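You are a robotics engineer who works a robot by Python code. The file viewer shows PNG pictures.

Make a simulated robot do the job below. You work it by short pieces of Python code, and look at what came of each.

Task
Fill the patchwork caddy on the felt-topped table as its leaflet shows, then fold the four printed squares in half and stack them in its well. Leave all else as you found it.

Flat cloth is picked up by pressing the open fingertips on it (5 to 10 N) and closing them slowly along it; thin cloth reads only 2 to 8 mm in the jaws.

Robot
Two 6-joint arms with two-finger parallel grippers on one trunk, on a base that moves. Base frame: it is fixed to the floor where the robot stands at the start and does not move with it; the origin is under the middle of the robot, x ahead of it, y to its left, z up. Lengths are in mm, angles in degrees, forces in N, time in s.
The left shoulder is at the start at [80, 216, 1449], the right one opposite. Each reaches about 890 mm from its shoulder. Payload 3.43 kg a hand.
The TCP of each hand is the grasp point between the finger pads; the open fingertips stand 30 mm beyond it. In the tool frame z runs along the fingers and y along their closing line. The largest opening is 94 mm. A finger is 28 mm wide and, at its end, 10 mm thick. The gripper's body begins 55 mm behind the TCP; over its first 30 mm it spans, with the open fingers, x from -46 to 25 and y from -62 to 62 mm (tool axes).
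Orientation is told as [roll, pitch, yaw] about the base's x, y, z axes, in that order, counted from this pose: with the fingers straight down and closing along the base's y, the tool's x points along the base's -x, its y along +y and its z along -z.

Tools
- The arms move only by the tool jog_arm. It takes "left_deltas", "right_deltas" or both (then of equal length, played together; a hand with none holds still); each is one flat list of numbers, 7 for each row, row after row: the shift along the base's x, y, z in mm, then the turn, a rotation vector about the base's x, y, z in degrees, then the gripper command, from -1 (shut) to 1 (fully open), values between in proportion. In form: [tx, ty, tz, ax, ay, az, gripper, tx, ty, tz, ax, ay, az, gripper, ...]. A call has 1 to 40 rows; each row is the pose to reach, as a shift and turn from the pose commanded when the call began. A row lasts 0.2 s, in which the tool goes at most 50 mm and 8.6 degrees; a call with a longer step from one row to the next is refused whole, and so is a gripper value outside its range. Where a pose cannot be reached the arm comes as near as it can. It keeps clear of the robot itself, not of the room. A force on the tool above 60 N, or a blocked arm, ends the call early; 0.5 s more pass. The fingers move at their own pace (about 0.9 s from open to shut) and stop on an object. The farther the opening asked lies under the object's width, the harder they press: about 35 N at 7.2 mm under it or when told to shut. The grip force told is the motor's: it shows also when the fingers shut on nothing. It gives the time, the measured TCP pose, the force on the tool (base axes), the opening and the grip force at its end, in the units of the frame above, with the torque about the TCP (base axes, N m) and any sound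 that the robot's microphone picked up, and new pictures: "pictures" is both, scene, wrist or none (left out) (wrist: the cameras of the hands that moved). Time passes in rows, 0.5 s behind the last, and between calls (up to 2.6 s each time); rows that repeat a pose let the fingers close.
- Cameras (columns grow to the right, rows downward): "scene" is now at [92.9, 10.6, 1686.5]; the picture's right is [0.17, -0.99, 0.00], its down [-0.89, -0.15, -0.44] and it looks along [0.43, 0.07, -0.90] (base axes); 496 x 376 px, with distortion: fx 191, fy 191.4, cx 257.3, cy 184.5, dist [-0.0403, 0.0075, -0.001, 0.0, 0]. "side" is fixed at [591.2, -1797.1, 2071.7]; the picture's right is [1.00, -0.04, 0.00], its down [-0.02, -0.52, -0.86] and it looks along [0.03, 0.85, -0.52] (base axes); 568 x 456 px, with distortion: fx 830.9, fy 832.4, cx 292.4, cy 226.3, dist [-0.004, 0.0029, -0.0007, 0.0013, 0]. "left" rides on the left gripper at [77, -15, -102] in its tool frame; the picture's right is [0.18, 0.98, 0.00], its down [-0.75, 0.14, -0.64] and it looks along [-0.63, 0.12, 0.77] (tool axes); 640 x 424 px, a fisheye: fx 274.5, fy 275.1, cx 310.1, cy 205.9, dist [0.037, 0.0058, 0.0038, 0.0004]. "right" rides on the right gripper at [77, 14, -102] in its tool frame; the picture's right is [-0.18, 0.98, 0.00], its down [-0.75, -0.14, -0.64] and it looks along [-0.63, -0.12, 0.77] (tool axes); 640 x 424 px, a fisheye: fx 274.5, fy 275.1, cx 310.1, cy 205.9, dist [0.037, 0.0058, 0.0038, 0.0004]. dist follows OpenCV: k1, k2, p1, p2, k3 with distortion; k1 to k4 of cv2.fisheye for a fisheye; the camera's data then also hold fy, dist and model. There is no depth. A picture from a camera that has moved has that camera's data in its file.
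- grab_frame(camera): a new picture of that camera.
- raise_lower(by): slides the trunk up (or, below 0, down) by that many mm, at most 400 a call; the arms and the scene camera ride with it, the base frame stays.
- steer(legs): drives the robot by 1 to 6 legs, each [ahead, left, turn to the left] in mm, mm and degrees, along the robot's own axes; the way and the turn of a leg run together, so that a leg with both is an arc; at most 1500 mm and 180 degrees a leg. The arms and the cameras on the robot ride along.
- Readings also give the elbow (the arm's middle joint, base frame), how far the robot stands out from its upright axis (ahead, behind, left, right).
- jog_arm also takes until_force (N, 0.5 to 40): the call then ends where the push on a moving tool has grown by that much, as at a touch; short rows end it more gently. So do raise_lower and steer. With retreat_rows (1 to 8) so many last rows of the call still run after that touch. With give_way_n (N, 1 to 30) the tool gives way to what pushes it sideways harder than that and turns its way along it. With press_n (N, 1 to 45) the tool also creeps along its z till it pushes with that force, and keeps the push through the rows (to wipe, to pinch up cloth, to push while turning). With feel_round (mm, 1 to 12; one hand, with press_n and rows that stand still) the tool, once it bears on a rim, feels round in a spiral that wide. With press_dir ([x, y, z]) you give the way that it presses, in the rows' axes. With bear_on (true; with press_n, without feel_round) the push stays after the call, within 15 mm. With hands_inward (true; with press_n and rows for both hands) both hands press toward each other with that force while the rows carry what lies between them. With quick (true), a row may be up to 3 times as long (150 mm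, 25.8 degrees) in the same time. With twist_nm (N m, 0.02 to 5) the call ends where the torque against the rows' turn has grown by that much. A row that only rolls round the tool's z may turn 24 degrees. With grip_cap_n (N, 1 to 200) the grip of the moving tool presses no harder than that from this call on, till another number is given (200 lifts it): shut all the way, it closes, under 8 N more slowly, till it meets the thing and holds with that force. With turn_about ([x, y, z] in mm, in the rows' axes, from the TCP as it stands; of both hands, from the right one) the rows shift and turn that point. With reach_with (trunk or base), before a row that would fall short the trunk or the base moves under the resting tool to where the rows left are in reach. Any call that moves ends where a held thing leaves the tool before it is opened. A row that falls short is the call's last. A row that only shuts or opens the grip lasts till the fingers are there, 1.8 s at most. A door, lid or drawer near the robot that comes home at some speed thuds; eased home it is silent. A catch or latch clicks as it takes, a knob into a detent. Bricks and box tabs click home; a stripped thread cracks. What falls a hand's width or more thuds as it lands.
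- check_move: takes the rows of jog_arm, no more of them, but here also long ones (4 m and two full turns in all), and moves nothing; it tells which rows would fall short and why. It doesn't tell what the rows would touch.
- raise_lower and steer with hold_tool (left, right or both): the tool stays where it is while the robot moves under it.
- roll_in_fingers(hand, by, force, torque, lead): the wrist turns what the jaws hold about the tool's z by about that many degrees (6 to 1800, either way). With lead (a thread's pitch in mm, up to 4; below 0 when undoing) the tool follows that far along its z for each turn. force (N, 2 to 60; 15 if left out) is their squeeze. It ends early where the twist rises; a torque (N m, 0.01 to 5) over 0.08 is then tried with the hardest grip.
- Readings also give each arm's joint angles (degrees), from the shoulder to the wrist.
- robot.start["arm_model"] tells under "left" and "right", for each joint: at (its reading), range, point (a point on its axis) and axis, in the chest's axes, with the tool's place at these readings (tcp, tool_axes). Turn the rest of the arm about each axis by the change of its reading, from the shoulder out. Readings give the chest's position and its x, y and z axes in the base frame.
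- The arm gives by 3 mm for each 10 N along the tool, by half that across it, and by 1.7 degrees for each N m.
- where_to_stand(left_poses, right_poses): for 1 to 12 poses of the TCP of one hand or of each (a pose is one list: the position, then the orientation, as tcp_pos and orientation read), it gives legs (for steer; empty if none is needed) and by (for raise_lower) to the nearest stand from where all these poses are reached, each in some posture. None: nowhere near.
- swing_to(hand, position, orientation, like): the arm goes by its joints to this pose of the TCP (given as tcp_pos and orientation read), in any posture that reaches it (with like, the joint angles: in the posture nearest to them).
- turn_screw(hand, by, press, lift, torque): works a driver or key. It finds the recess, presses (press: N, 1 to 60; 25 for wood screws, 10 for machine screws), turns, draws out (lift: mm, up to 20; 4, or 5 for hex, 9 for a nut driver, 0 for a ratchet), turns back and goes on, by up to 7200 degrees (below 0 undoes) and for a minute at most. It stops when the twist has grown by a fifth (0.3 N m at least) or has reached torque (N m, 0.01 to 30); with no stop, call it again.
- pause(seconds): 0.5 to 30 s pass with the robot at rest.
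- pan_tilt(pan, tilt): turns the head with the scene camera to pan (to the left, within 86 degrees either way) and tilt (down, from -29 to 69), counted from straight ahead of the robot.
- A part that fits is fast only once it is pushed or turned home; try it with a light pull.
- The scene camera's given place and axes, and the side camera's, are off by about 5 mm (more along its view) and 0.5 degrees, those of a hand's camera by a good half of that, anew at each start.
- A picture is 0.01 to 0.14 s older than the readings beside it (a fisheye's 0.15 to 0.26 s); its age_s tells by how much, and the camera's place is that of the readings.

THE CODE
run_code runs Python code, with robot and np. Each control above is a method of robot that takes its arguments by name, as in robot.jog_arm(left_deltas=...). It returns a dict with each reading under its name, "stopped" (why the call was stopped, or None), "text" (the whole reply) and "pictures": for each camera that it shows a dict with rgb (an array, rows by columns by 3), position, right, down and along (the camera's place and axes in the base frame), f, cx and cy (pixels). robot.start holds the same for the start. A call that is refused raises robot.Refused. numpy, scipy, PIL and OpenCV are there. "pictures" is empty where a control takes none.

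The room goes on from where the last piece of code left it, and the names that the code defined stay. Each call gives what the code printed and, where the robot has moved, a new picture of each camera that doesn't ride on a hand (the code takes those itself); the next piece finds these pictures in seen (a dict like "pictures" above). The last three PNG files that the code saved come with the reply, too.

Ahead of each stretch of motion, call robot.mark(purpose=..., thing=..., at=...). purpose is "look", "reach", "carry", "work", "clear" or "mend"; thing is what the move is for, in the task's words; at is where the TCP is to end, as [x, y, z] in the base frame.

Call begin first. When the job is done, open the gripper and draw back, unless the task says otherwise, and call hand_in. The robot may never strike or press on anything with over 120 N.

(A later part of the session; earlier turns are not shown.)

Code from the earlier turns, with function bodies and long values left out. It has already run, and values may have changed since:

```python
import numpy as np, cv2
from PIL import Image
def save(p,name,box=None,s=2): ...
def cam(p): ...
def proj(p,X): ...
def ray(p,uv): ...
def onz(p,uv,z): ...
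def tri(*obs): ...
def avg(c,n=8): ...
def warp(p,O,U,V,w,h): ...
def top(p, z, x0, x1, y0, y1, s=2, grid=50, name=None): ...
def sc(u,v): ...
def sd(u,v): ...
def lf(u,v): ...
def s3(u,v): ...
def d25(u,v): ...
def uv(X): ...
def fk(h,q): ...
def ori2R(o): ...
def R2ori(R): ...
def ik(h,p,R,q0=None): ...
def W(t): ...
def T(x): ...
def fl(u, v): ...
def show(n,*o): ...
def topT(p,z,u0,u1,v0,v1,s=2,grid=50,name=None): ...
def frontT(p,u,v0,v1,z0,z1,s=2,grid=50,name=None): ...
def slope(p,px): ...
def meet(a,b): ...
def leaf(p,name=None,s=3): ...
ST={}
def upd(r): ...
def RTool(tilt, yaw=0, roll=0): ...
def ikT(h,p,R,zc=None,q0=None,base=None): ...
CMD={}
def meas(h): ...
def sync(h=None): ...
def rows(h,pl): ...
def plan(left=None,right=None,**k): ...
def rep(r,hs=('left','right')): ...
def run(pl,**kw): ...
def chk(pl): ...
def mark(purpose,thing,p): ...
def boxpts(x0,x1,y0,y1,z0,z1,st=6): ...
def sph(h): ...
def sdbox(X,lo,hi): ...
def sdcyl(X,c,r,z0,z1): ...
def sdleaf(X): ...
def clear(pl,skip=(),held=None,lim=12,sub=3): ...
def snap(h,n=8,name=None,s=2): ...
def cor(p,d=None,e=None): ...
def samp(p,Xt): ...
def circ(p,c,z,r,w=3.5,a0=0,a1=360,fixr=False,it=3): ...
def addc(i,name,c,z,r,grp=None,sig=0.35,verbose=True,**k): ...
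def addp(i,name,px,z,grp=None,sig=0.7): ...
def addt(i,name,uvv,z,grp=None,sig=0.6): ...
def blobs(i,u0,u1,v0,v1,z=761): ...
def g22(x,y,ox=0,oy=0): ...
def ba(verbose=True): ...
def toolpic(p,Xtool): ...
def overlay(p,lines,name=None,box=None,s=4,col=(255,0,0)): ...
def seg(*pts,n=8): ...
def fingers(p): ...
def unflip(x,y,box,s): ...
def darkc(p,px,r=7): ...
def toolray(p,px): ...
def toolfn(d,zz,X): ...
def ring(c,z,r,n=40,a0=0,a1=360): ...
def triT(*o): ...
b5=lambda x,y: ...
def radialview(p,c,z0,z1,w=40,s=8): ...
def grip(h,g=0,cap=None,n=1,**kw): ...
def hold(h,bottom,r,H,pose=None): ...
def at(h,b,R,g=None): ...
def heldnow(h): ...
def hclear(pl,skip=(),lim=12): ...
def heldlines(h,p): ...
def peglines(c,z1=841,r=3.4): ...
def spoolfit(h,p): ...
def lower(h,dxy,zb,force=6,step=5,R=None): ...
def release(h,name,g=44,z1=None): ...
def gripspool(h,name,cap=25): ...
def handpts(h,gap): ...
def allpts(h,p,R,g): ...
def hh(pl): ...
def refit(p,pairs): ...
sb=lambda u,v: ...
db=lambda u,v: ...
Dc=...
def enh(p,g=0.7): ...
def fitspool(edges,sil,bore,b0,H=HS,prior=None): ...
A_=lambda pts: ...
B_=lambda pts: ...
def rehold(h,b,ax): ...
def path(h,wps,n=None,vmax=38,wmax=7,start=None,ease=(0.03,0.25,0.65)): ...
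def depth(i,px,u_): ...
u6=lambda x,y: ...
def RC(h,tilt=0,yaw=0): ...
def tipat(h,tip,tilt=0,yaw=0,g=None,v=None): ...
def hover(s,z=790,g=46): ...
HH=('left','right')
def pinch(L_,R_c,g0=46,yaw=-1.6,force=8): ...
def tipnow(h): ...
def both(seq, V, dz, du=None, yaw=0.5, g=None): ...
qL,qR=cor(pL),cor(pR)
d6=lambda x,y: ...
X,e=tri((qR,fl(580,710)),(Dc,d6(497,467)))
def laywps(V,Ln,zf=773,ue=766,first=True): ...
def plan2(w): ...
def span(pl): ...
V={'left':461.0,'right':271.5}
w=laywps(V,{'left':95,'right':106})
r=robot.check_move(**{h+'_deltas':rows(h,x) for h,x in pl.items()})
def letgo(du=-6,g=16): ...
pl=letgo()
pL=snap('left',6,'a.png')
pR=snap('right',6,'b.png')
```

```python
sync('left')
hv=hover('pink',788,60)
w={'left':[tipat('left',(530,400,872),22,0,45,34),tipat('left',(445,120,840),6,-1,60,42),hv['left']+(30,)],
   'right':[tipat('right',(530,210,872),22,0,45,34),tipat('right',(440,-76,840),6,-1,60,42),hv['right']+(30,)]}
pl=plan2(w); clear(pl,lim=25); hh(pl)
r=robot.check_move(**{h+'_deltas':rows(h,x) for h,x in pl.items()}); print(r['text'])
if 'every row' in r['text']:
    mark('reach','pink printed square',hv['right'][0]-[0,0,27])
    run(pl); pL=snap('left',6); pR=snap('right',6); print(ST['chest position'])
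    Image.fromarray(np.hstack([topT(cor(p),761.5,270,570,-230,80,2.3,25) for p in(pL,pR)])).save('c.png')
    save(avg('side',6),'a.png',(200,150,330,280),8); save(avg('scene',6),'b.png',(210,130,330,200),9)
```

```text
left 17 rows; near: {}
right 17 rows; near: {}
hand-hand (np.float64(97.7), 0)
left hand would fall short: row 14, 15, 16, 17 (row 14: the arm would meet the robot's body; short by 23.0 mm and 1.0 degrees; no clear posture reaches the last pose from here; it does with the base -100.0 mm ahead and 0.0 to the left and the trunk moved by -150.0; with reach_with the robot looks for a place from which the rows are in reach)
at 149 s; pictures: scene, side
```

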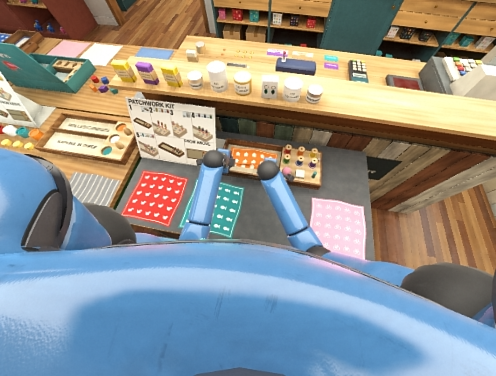

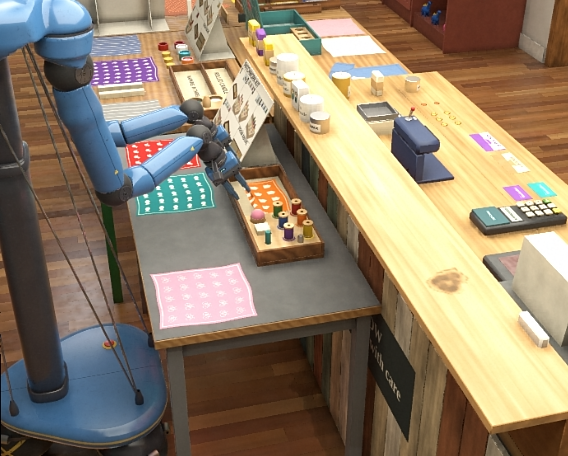

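```python
def okpose(h,w):
    r=robot.check_move(**{h+'_deltas':rows(h,[(w[0],w[1],46)])}); return 'every row' in r['text']
for z in(761,890):
    print(z,[(v,okpose('left',tipat('left',(422,v,z),0 if z<800 else 4))) for v in(130,110,95,80,65,50)])
    print(z,[(v,okpose('right',tipat('right',(420,v,z),0 if z<800 else 4))) for v in(375,395,410,425,440,455)])
print([(v,okpose('right',tipat('right',(766,v,880),33))) for v in(330,350,370,390,420)],[(v,okpose('left',tipat('left',(766,v,880),33))) for v in(200,170,150,130,100)])
print(ST['stands out'])
```

```text
761 [(130, False), (110, False), (95, False), (80, False), (65, False), (50, False)]
761 [(375, True), (395, True), (410, False), (425, False), (440, False), (455, False)]
890 [(130, False), (110, False), (95, False), (80, False), (65, False), (50, False)]
890 [(375, True), (395, False), (410, False), (425, False), (440, False), (455, False)]
[(330, True), (350, True), (370, True), (390, True), (420, False)] [(200, False), (170, False), (150, False), (130, False), (100, False)]
[570.0, 380.0, 350.0, 380.0]
at 149 s; pictures: scene, side
```

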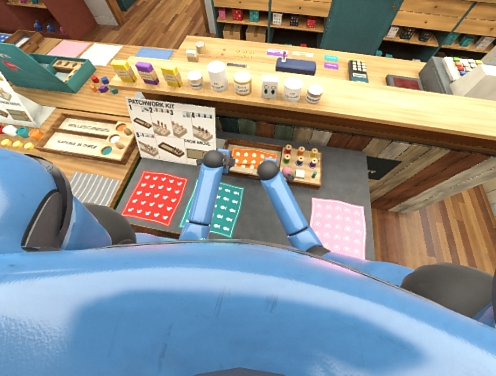

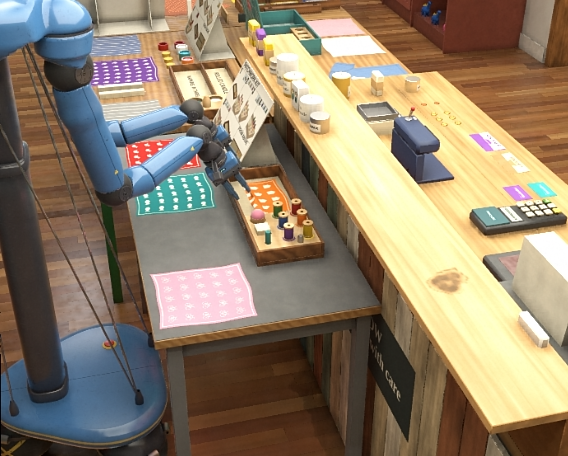

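```python
def okboth(u,vc,z,t):
    r=robot.check_move(**{h+'_deltas':rows(h,[tipat(h,(u,vc+(97 if h=='left' else -97),z),t)[:2]+(46,)]) for h in HH}); return 'every row' in r['text']
for u,z,t in((422,761,0),(428,890,4),(470,761,0),(475,890,4),(766,880,33),(655,790,32)):
    print(u,z,[(vc-252,okboth(u,vc,z,t)) for vc in(100,60,30,10,-10,-30,-50,-75)])
```

```text
422 761 [(-152, True), (-192, True), (-222, True), (-242, True), (-262, True), (-282, True), (-302, False), (-327, False)]
428 890 [(-152, True), (-192, True), (-222, True), (-242, True), (-262, True), (-282, False), (-302, False), (-327, False)]
470 761 [(-152, True), (-192, True), (-222, True), (-242, True), (-262, True), (-282, True), (-302, True), (-327, True)]
475 890 [(-152, True), (-192, True), (-222, True), (-242, True), (-262, True), (-282, True), (-302, True), (-327, True)]
766 880 [(-152, True), (-192, True), (-222, True), (-242, True), (-262, False), (-282, False), (-302, False), (-327, False)]
655 790 [(-152, True), (-192, True), (-222, True), (-242, True), (-262, True), (-282, True), (-302, False), (-327, False)]
at 149 s; pictures: scene, side
```

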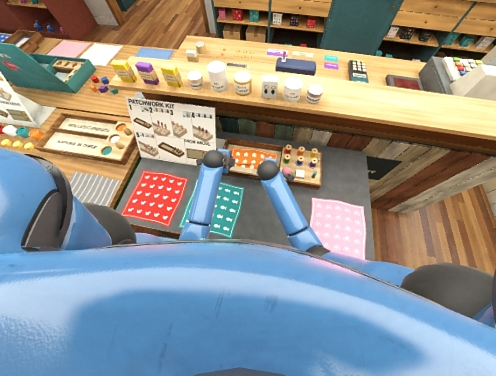

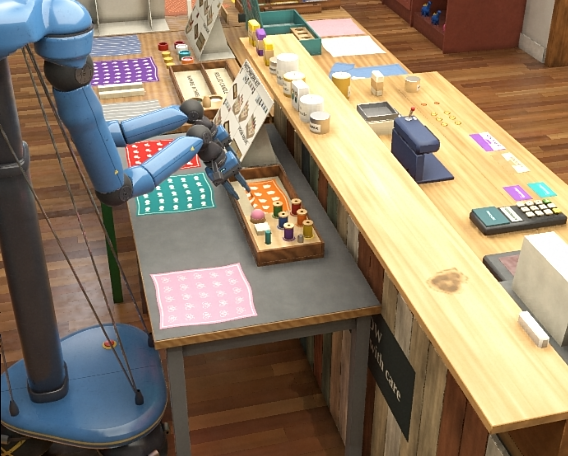

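```python
Dn=avg('side',4); Dn2=dict(Dc); Dn2['rgb']=Dn['rgb']
Image.fromarray(np.hstack([topT(Dn2,z,-100,450,-300,700,0.75,50) for z in(200,)])).save('a.png')
save(Dn,'b.png',(0,290,260,456),5)
print('leg top',T(onz(Dc,d25(437,872),720)), 'left leg foot',T(onz(Dc,d25(360,783),0)))
```

```text
leg top [ 319.7 -230.8  720. ] left leg foot [307.6 904.9   0. ]
at 149 s; pictures: a.png, b.png
```

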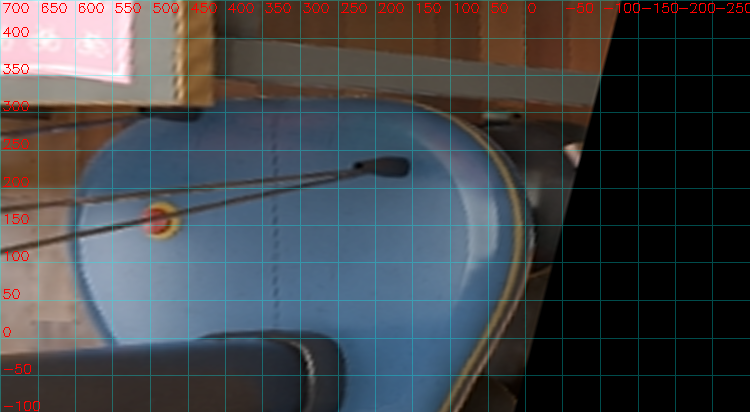

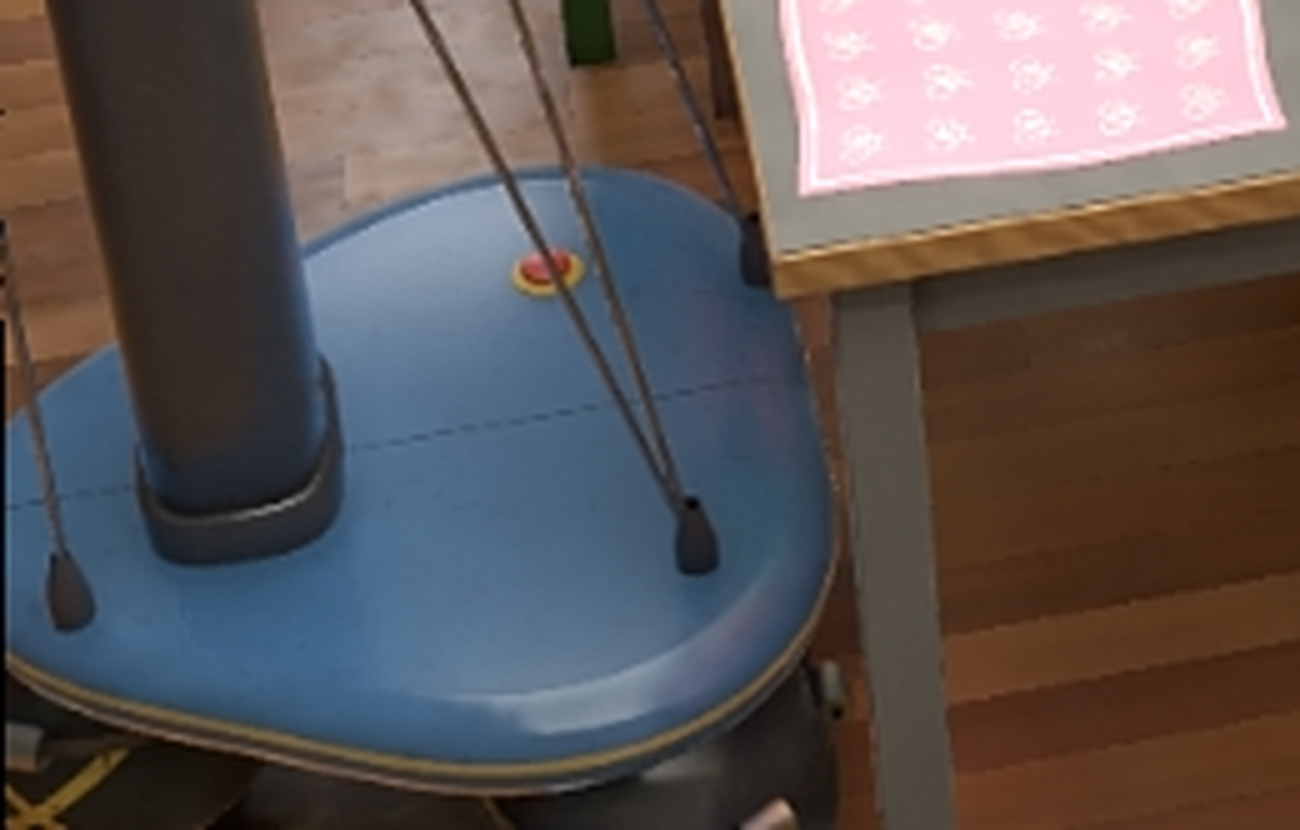

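```python
w={'left':[tipat('left',(530,410,872),22,0,45,34),tipat('left',(448,200,840),6,-1,60,42),tipat('left',(423,22.5+82,800),0,-1.6,60,34)],
   'right':[tipat('right',(530,220,872),22,0,45,34),tipat('right',(442,4,840),6,-1,60,42),tipat('right',(417,-173.5+82,800),0,-1.6,60,34)]}
pl=plan2(w); clear(pl,lim=25); hh(pl)
r=robot.check_move(**{h+'_deltas':rows(h,x) for h,x in pl.items()}); print(r['text'])
if 'every row' in r['text']:
    mark('reach','pink printed square',(416,-173.5,791))
    run(pl)
    r=upd(robot.steer(legs=[[0,-82,0]])); sync(); rep(r); print(T(ST['chest position']),ST['robot x, y, heading'])
    pL=snap('left',6); pR=snap('right',6)
    Image.fromarray(np.hstack([topT(cor(p),761.5,270,570,-230,80,2.3,25) for p in(pL,pR)])).save('c.png')
    save(avg('side',6),'a.png',(200,150,330,280),8); save(avg('scene',6),'b.png',(195,130,315,200),9)
```

```text
left 15 rows; near: {}
right 15 rows; near: {}
hand-hand (np.float64(97.7), 0)
every row is in reach
t 152.1 stopped None
  left T [423.2 104.2 829.9] err [ 0.2 -0.3 -0.1] [0.4 0.2 0. ] F [-1.3  1.1  1.3] gap 58.5 gf 0.0
  right T [417.6 -91.6 829.7] err [ 0.6 -0.1 -0.3] [ 0.2 -0.   0.1] F [-1.9  1.8  0. ] gap 58.5 gf 0.0
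   ["left joints allow a turn about the tool's z of: [130.0, -210.0]", "right joints allow a turn about the tool's z of: [280.0, -50.0]"]
t 153.8 stopped None
  left T [423.3  22.8 830. ] err [0. 0. 0.] [0. 0. 0.] F [ 0.7 -0.2 -0.5] gap 58.5 gf 0.1
  right T [ 417.6 -173.   829.6] err [0. 0. 0.] [0. 0. 0.] F [-2.   0.1  0.4] gap 58.5 gf 0.1
[  75.1  170.6 1382.5] [34.9, 182.5, 13.1]
pic 71 left
pic 72 right
at 154 s; pictures: scene, side, c.png, a.png, b.png
```

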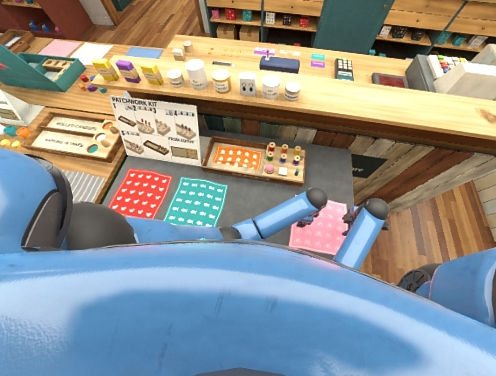

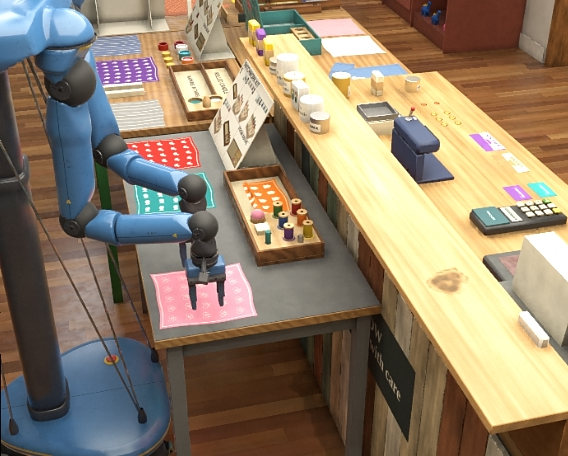

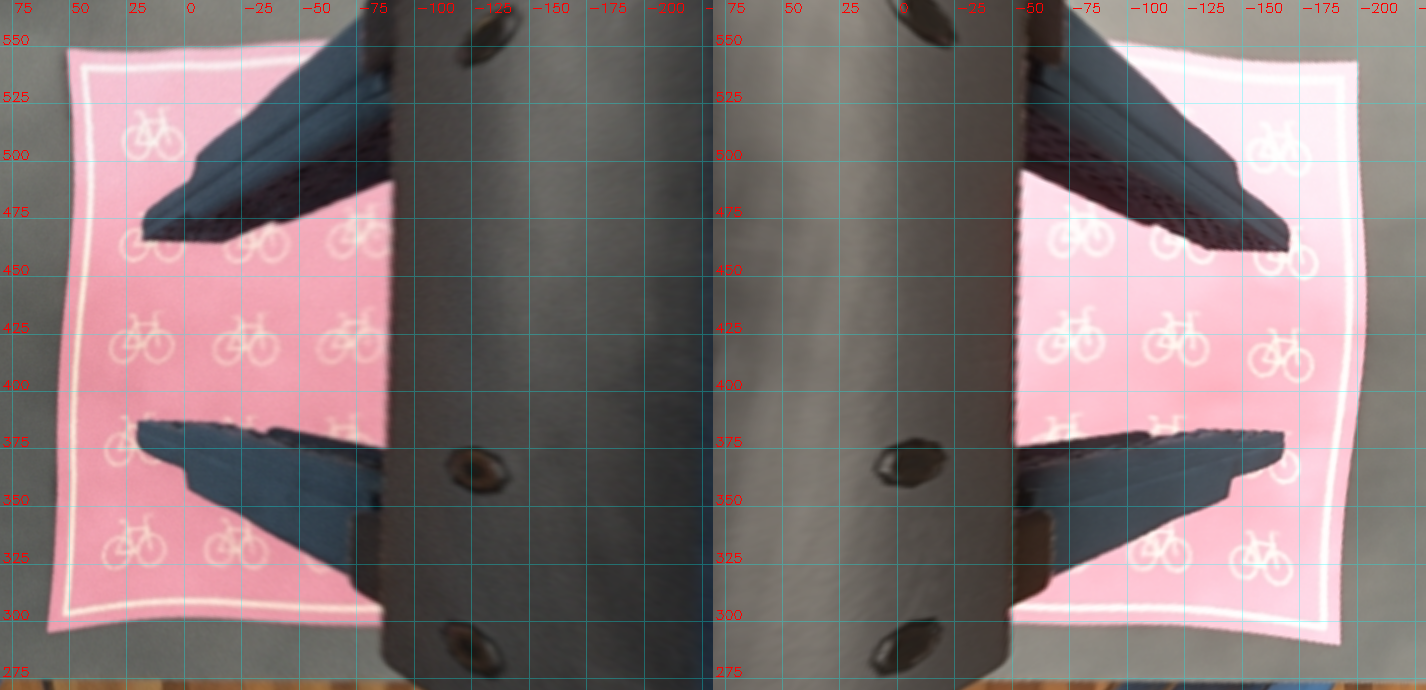

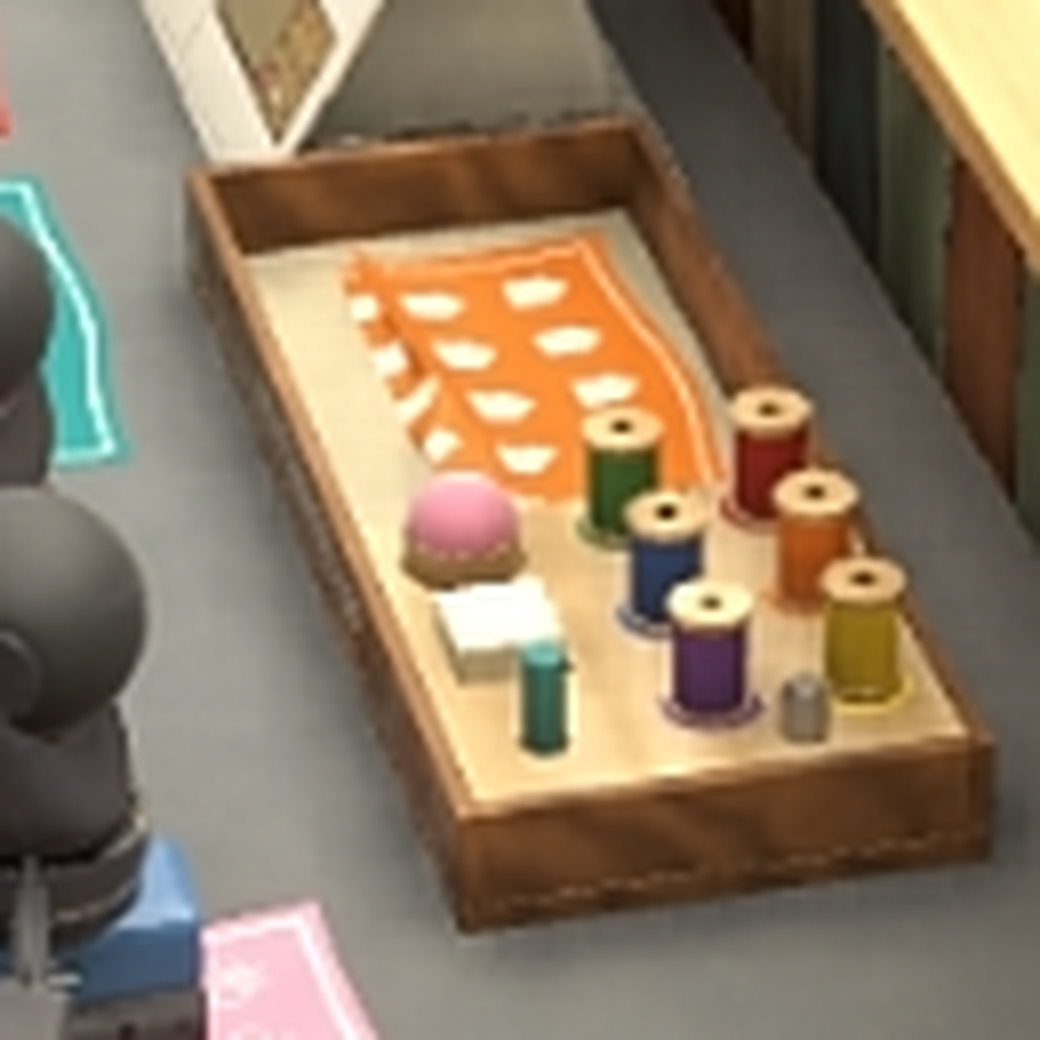

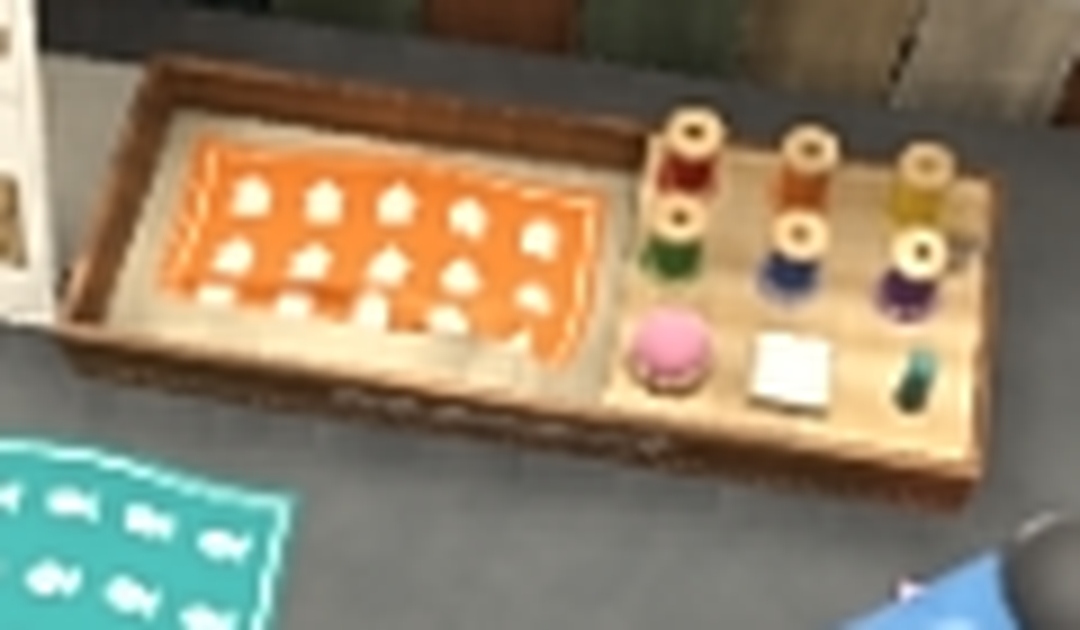

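```python
def pinch(L_,R_c,g0=58,yaw=-1.6,force=7):
    pl=plan(left=[tipat('left',(*L_,763.5),0,yaw,g0)],right=[tipat('right',(*R_c,763.5),0,yaw,g0)],vmax=16,ease=(0.3,))
    run(pl)
    gs=[g0]*2+list(np.linspace(g0,0,10)[1:])+[0]*2
    r=run({h:[(CMD[h][0],CMD[h][1],g) for g in gs] for h in HH},press_n=force)
    for k in range(2):
        if r['stopped'] and 'left the tool' in r['stopped']:
            g={h:ST[h+'_finger_gap'] for h in HH}; n=max(2,int(max(g.values())/6))
            r=run({h:[(CMD[h][0],CMD[h][1],x) for x in list(np.linspace(g[h] if g[h]>6 else 0,0,n+1))+[0,0]] for h in HH},press_n=force)
    return r
mark('work','pink printed square',(420,-75,791))
pinch((423,22.3),(417.3,-174))
pL=snap('left',6); pR=snap('right',6)
Image.fromarray(np.hstack([topT(cor(p),761.5,270,570,-230,80,2.3,25) for p in(pL,pR)])).save('c.png')
Image.fromarray(np.hstack([overlay(pL,[],None,(270,230,390,340),6),overlay(pR,[],None,(270,220,390,330),6)])).save('a.png')
```

```text
t 155.1 stopped None
  left T [423.5  23.2 793.8] err [0.5 0.9 0.3] [0.1 0.1 0. ] F [-0.5 -0.2  2.2] gap 58.5 gf 0.0
  right T [ 417.7 -173.4  793.6] err [0.4 0.6 0.1] [ 0.2 -0.1  0.1] F [-1.5  0.7 -0.8] gap 58.5 gf 0.0
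   ["left joints allow a turn about the tool's z of: [130.0, -210.0]", "right joints allow a turn about the tool's z of: [280.0, -50.0]"]
t 158.8 stopped None
  left T [421.7  22.6 791.3] err [0. 0. 0.] [0. 0. 0.] F [-2.8 -1.2  7.9] gap 2.0 gf 34.3
  right T [ 417.1 -172.5  791.3] err [0. 0. 0.] [0. 0. 0.] F [-1.9  2.2  5.5] gap 2.2 gf 34.7
   ["left joints allow a turn about the tool's z of: [130.0, -210.0]", "right joints allow a turn about the tool's z of: [280.0, -50.0]"]
pic 73 left
pic 74 right
at 159 s; pictures: scene, side, c.png, a.png
```

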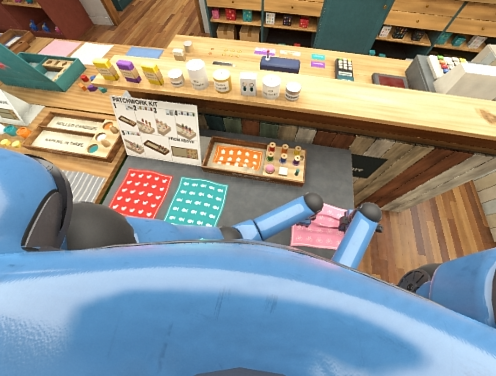

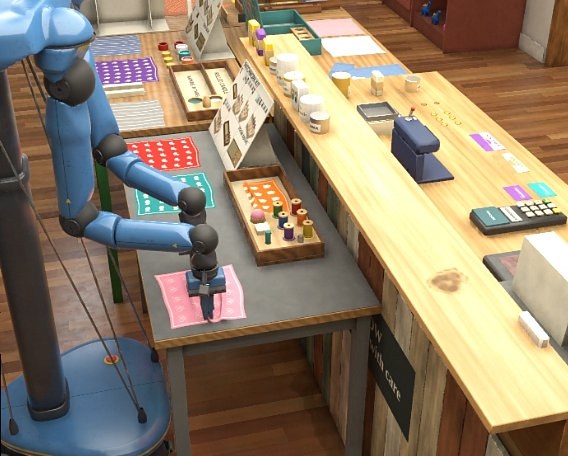

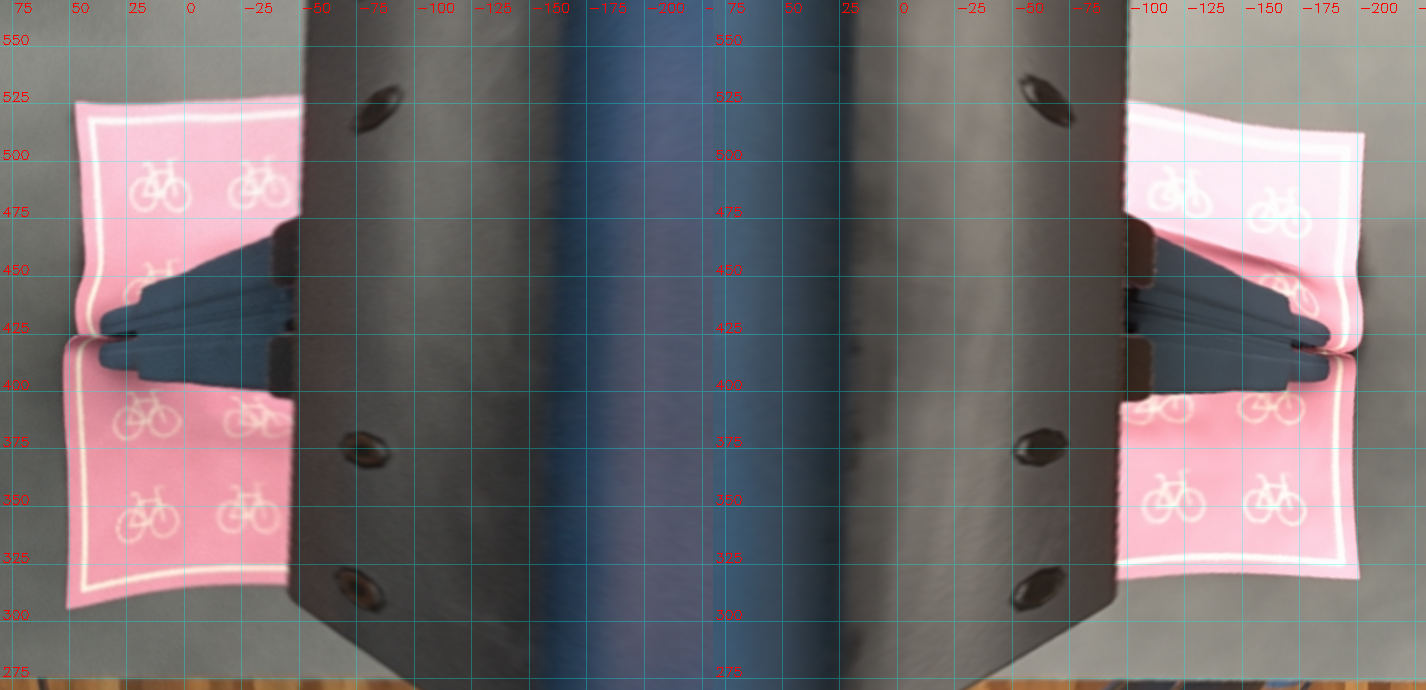

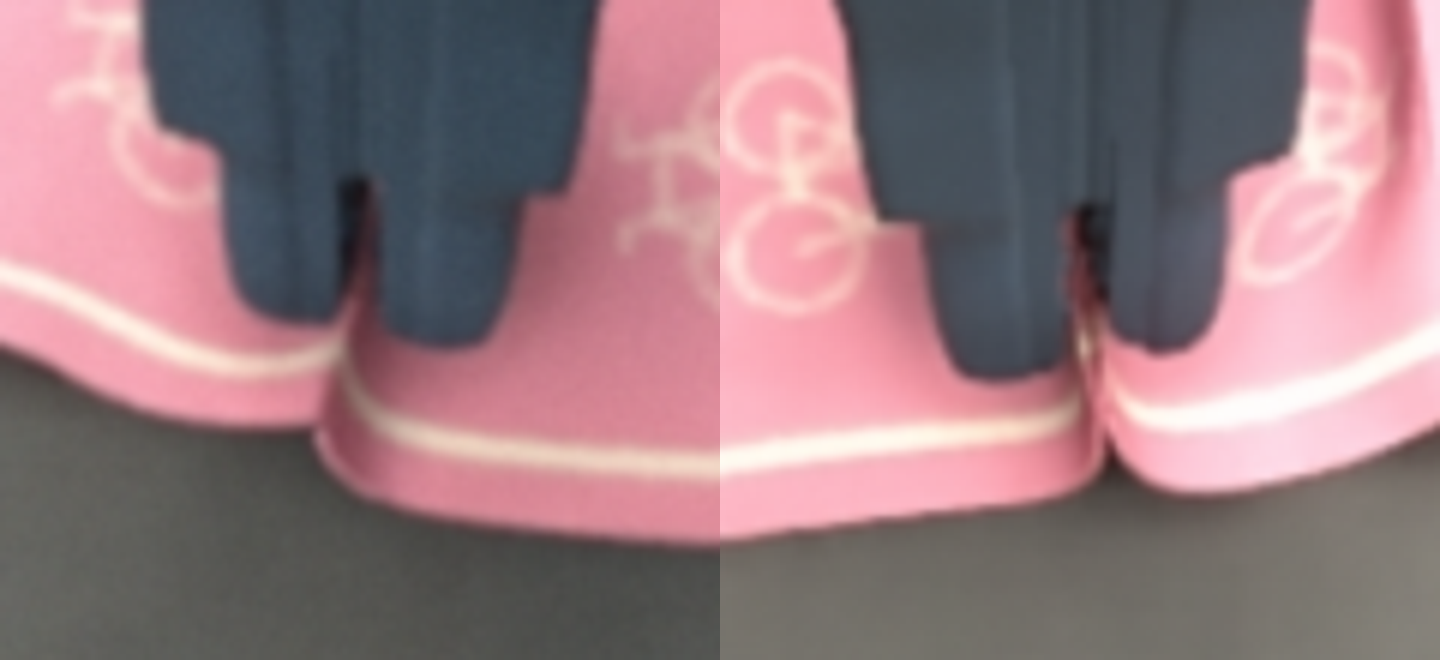

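```python
def carrywps(V,Ln,zo={'left':2,'right':0}):
    t0={h:tipnow(h) for h in HH}; w={}
    for h in HH:
        L=Ln[h]; a=t0[h]; dv=V[h]-a[1]; z=zo[h]
        w[h]=[tipat(h,a+[0,0,45],0,-1.6,0,22),tipat(h,a+[8,0.04*dv,L+22+z],4,-1.2,0,28),tipat(h,(475,a[1]+0.5*dv,815+L+z),10,-0.3,0,36),
              tipat(h,(530,a[1]+0.93*dv,826+L+z),17,0.3,0,36),tipat(h,(575,V[h],828+L+z),21,0.5,0,24)]
    return w
V={'left':465.7,'right':271.3}; Ln={'left':108,'right':99}
pl=plan2(carrywps(V,Ln)); clear(pl,lim=25,skip=('table',)); span(pl)
r=robot.check_move(**{h+'_deltas':rows(h,x) for h,x in pl.items()}); print(r['text'])
if 'every row' in r['text']:
    mark('work','pink printed square',(565,368,960))
    run(pl); pL=snap('left',6,'a.png'); pR=snap('right',6,'b.png'); save(avg('side',4),'c.png',(150,130,330,280),6)
```

```text
left 22 rows; near: {}
right 22 rows; near: {}
span [195.2 195.2 195.2 195.3 195.4 195.5 195.5 195.4 195.3 195.2 195.2 195.1
 195.  195.  194.9 194.8 194.8 194.8 194.7 194.7 194.7 194.7]
every row is in reach
t 164.2 stopped None
  left T [565.3 466.1 962.9] err [ 1.1  0.4 -3.1] [-0.1  0.1  0.2] F [-0.4 -2.6  0.2] gap 2.0 gf 34.3
  right T [564.2 270.4 951.2] err [-0.1 -0.9 -3.8] [ 0.2  0.2 -0.1] F [-1.5  1.4  1. ] gap 2.2 gf 34.2
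   ["left joints allow a turn about the tool's z of: [70.0, -270.0]", "right joints allow a turn about the tool's z of: [220.0, -120.0]"]
pic 75 left
pic 76 right
at 165 s; pictures: scene, side, a.png, b.png, c.png
```

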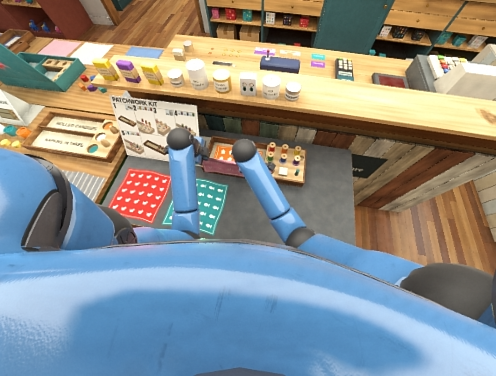

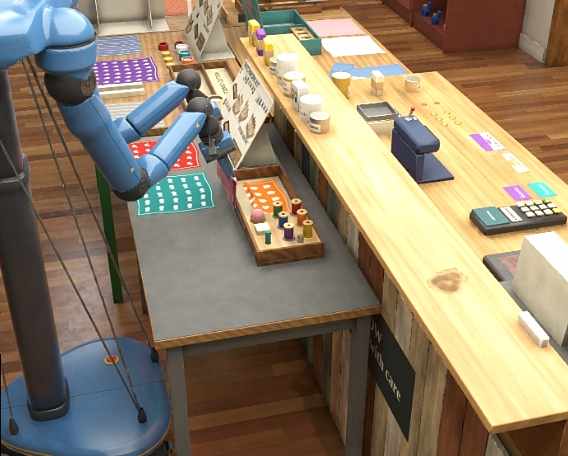

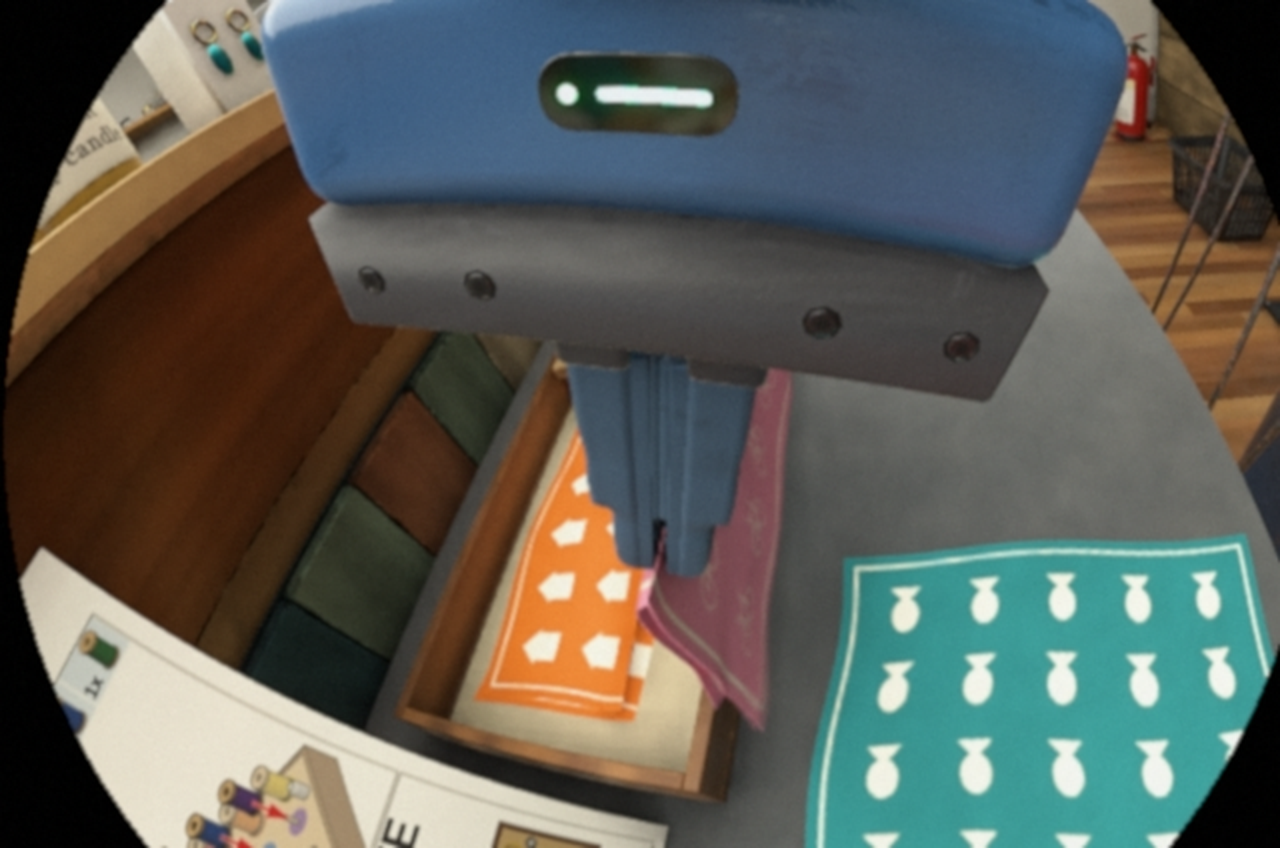

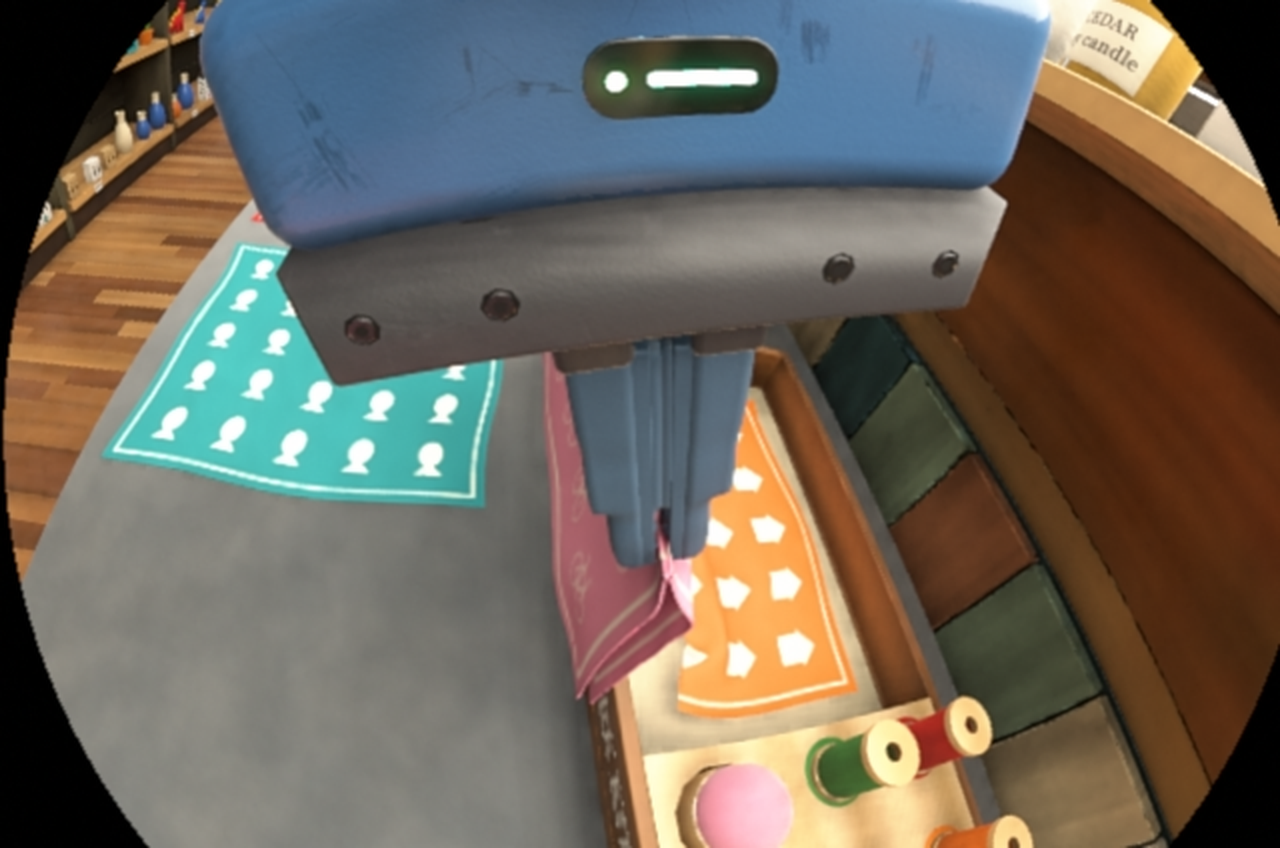

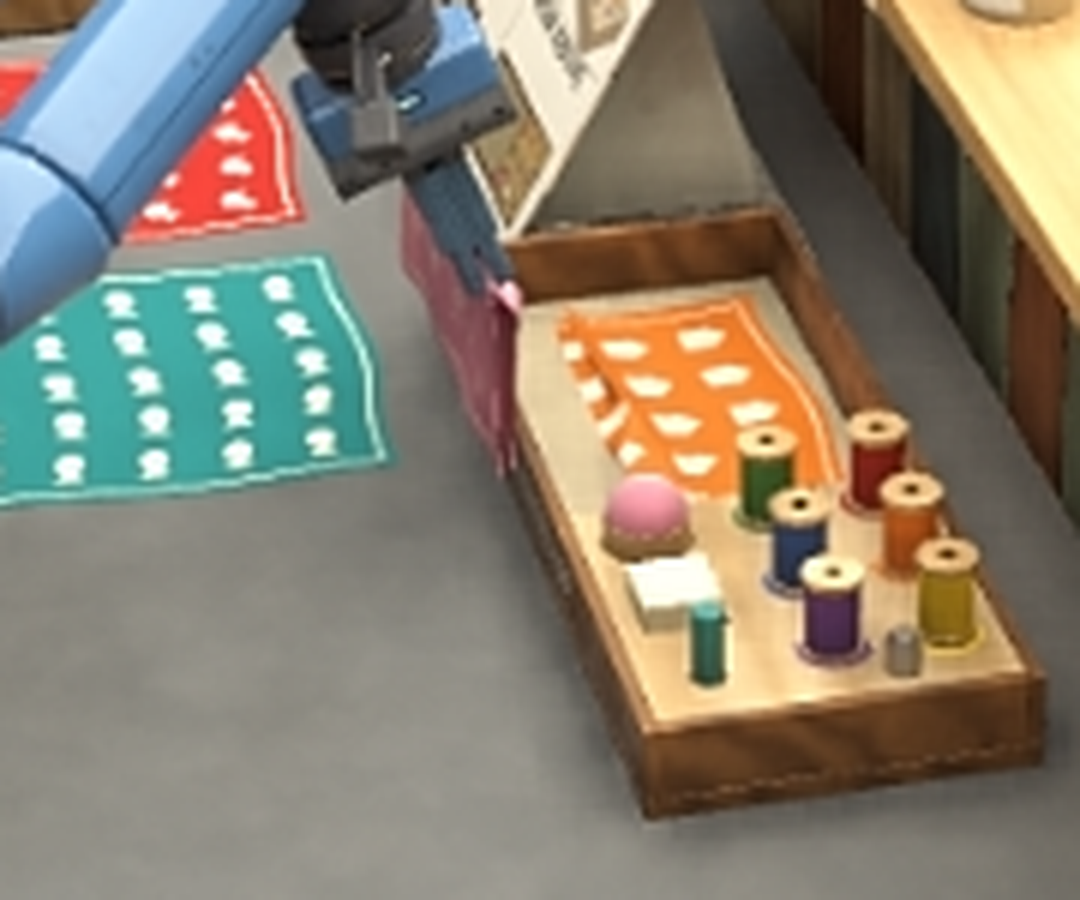

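```python
sync()
qL,qR=cor(pL),cor(pR)
print({h:tipnow(h) for h in HH})
print('L near',T(onz(qL,fl(762,728),820)),'L far',T(onz(qL,fl(720,706),830)))
X,e=tri((qR,fl(578,698)),(Dc,d6(503,477))); print('R near',T(X),e); X,e=tri((qR,fl(594,703)),(Dc,d6(514,468))); print('R far',T(X),e)
print('L near by side',tri((qL,fl(762,728)),(Dc,d6(403,265))),T(tri((qL,fl(762,728)),(Dc,d6(403,265)))[0]))
print([T(onz(qL,fl(*a),822)) for a in((770,600),(780,500),(790,380))],[T(onz(qR,fl(*a),824)) for a in((555,590),(548,480),(545,360))])
```

```text
{'left': array([576. , 466.1, 934.9]), 'right': array([574.8, 270.5, 923.2])}
L near [569.1 496.4 820. ] L far [586.  490.4 830. ]
R near [572.9 244.7 823.5] [0.8, 0.8]
R far [577.6 240.6 830.2] [0.6, 0.6]
L near by side (array([443. , 610.9, 815.9]), [1.0, 1.0]) [569.  495.6 815.9]
[array([572.1, 436.6, 822. ]), array([572. , 379.7, 822. ]), array([570.9, 289. , 822. ])] [array([568.9, 293.8, 824. ]), array([570. , 354.4, 824. ]), array([572.7, 445.6, 824. ])]
at 165 s; pictures: none, as the robot has not moved
```

```python
def laywps(V,Ln,zf=773,ue=766,zend=13):
    w={}
    for h in HH:
        L=Ln[h]; k=L/100.
        seq=[(650,812+L+16,26,30),(738,zf+L+24,32,26),(ue,zf+L+6,33,16),(ue-16*k,zf+95*k,33,14),(ue-43*k,zf+74*k,32,16),(ue-73*k,zf+44*k,32,16),(ue-100*k-2,zf+zend,32,14)]
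        w[h]=[tipat(h,(u,V[h],z),t,0.5,0,v) for u,z,t,v in seq]
    return w
V={'left':465.3,'right':270.3}
pl=plan2(laywps(V,{'left':108,'right':98},777,764,14)); clear(pl,lim=25); span(pl)
r=robot.check_move(**{h+'_deltas':rows(h,x) for h,x in pl.items()}); print(r['text'])
if 'every row' in r['text']:
    mark('carry','pink printed square',(645,367,816))
    run(pl); pL=snap('left',6); pR=snap('right',6)
    Image.fromarray(np.hstack([overlay(pL,[],None,(190,160,460,370),2.6),overlay(pR,[],None,(220,150,490,360),2.6)])).save('a.png')
    Image.fromarray(np.hstack([topT(cor(p),779,590,800,210,530,2.3,20) for p in(pL,pR)])).save('c.png')
```

```text
left 21 rows; near: {('finger', 'floor'): (12.4, 20), ('finger', 'front'): (15.0, 20), ('finger', 'table'): (24.4, 20)}
right 21 rows; near: {('finger', 'floor'): (12.4, 20), ('finger', 'front'): (23.4, 20), ('finger', 'table'): (24.4, 20)}
span [195.7 195.4 195.3 195.3 195.3 195.3 195.3 195.3 195.3 195.2 195.2 195.2
 195.2 195.2 195.2 195.2 195.2 195.2 195.2 195.3 195.3]
every row is in reach
t 168.9 stopped None
  left T [638.4 465.6 816.4] err [ 0.3  0.3 -0. ] [ 0.3 -0.3 -0.1] F [ 0.6 -1.4  2.7] gap 2.0 gf 34.7
  right T [648.5 270.1 816.5] err [ 0.4 -0.2  0.1] [0.3 0.2 0.2] F [-3.1 -0.6  4.4] gap 2.2 gf 35.0
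   ["left joints allow a turn about the tool's z of: [70.0, -270.0]", "right joints allow a turn about the tool's z of: [210.0, -130.0]"]
pic 77 left
pic 78 right
at 169 s; pictures: scene, side, a.png, c.png
```

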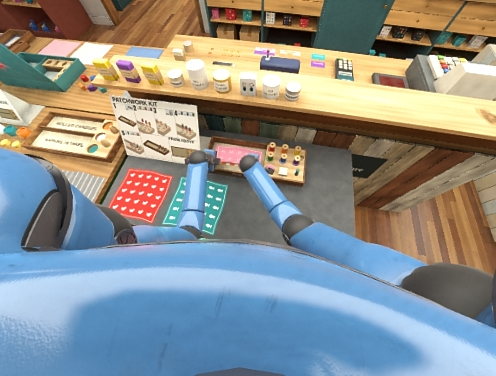

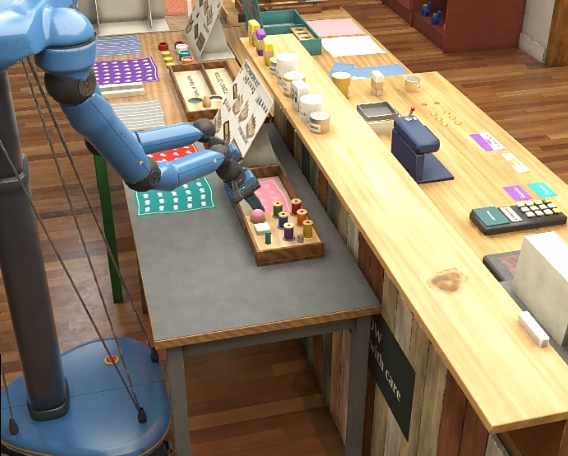

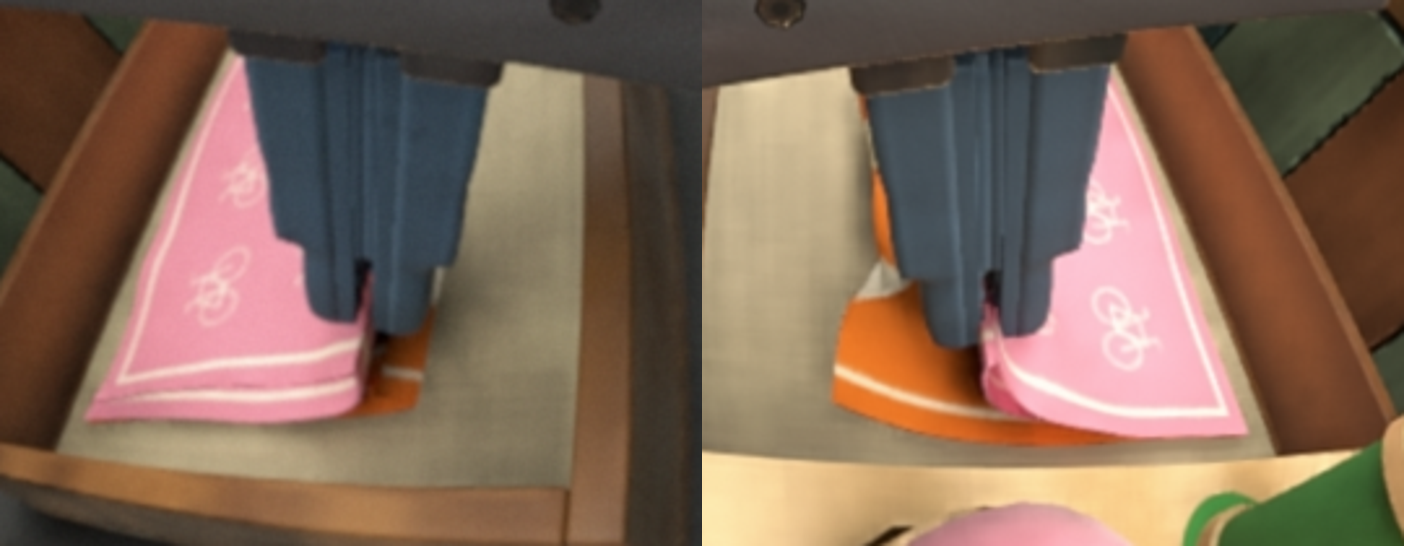

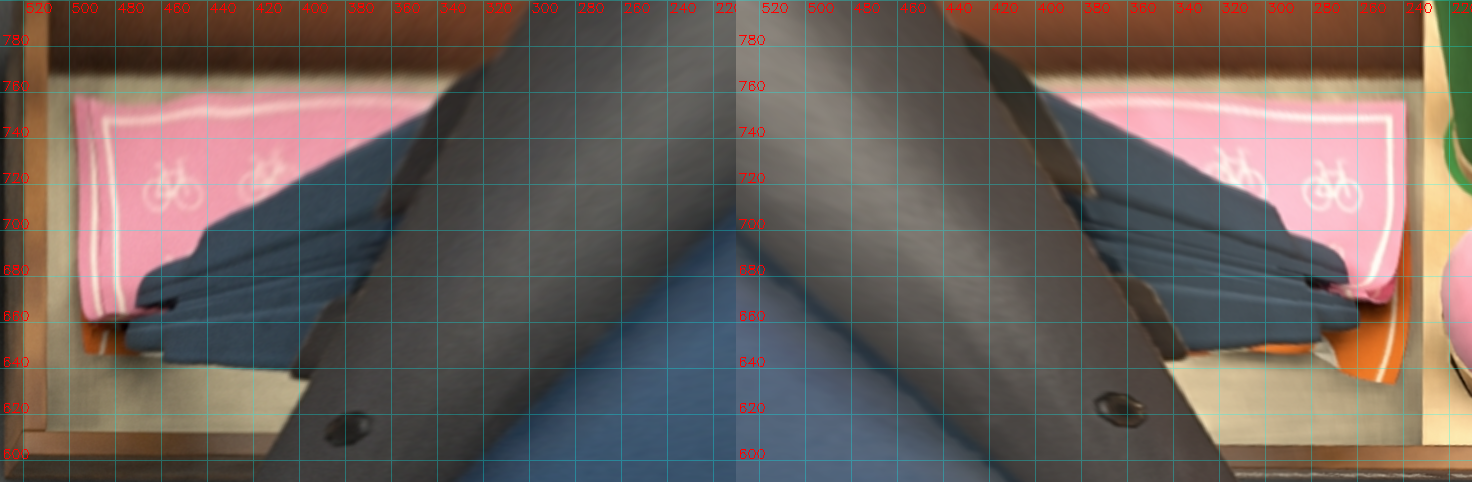

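```python
def letgo(du=-2,g=16):
    pl={}
    for h in HH:
        P_,R_=CMD[h]; z=R_[:,2]; a=P_+[du,0,0.5]
        pl[h]=[(a,R_,g),(a,R_,g),(a-z*3,R_,g),(a-z*10,R_,g),(a-z*22,R_,g),(a-z*40,R_,g+2),(a-z*62,R_,g+6),(a-z*80,R_,g+10),(a-z*86,R_,g+14)]
    return pl
pl=letgo(); clear(pl,lim=25,skip=('table','floor'))
mark('clear','pink printed square',pl['right'][-1][0])
run(pl); pL=snap('left',6); pR=snap('right',6)
Image.fromarray(np.hstack([overlay(pL,[],None,(190,160,460,400),2.6),overlay(pR,[],None,(220,150,490,390),2.6)])).save('a.png')
Image.fromarray(np.hstack([topT(cor(p),780,590,800,210,530,2.3,20) for p in(pL,pR)])).save('c.png')
```

```text
left 9 rows; near: {('finger', 'front'): (5.5, 3)}
right 9 rows; near: {('finger', 'front'): (13.9, 2)}
t 171.1 stopped None
  left T [590.7 465.4 890.2] err [0.2 0.1 0.3] [ 0.3  0.2 -0.1] F [ 1.1  0.3 -1. ] gap 30.0 gf 0.0
  right T [600.6 269.1 889.9] err [ 0.1 -1.2  0. ] [ 0.1  0.1 -0. ] F [-1.5 -0.9  0.2] gap 29.8 gf 0.2
   ["left joints allow a turn about the tool's z of: [70.0, -270.0]", "right joints allow a turn about the tool's z of: [210.0, -120.0]"]
pic 79 left
pic 80 right
at 171 s; pictures: scene, side, a.png, c.png
```

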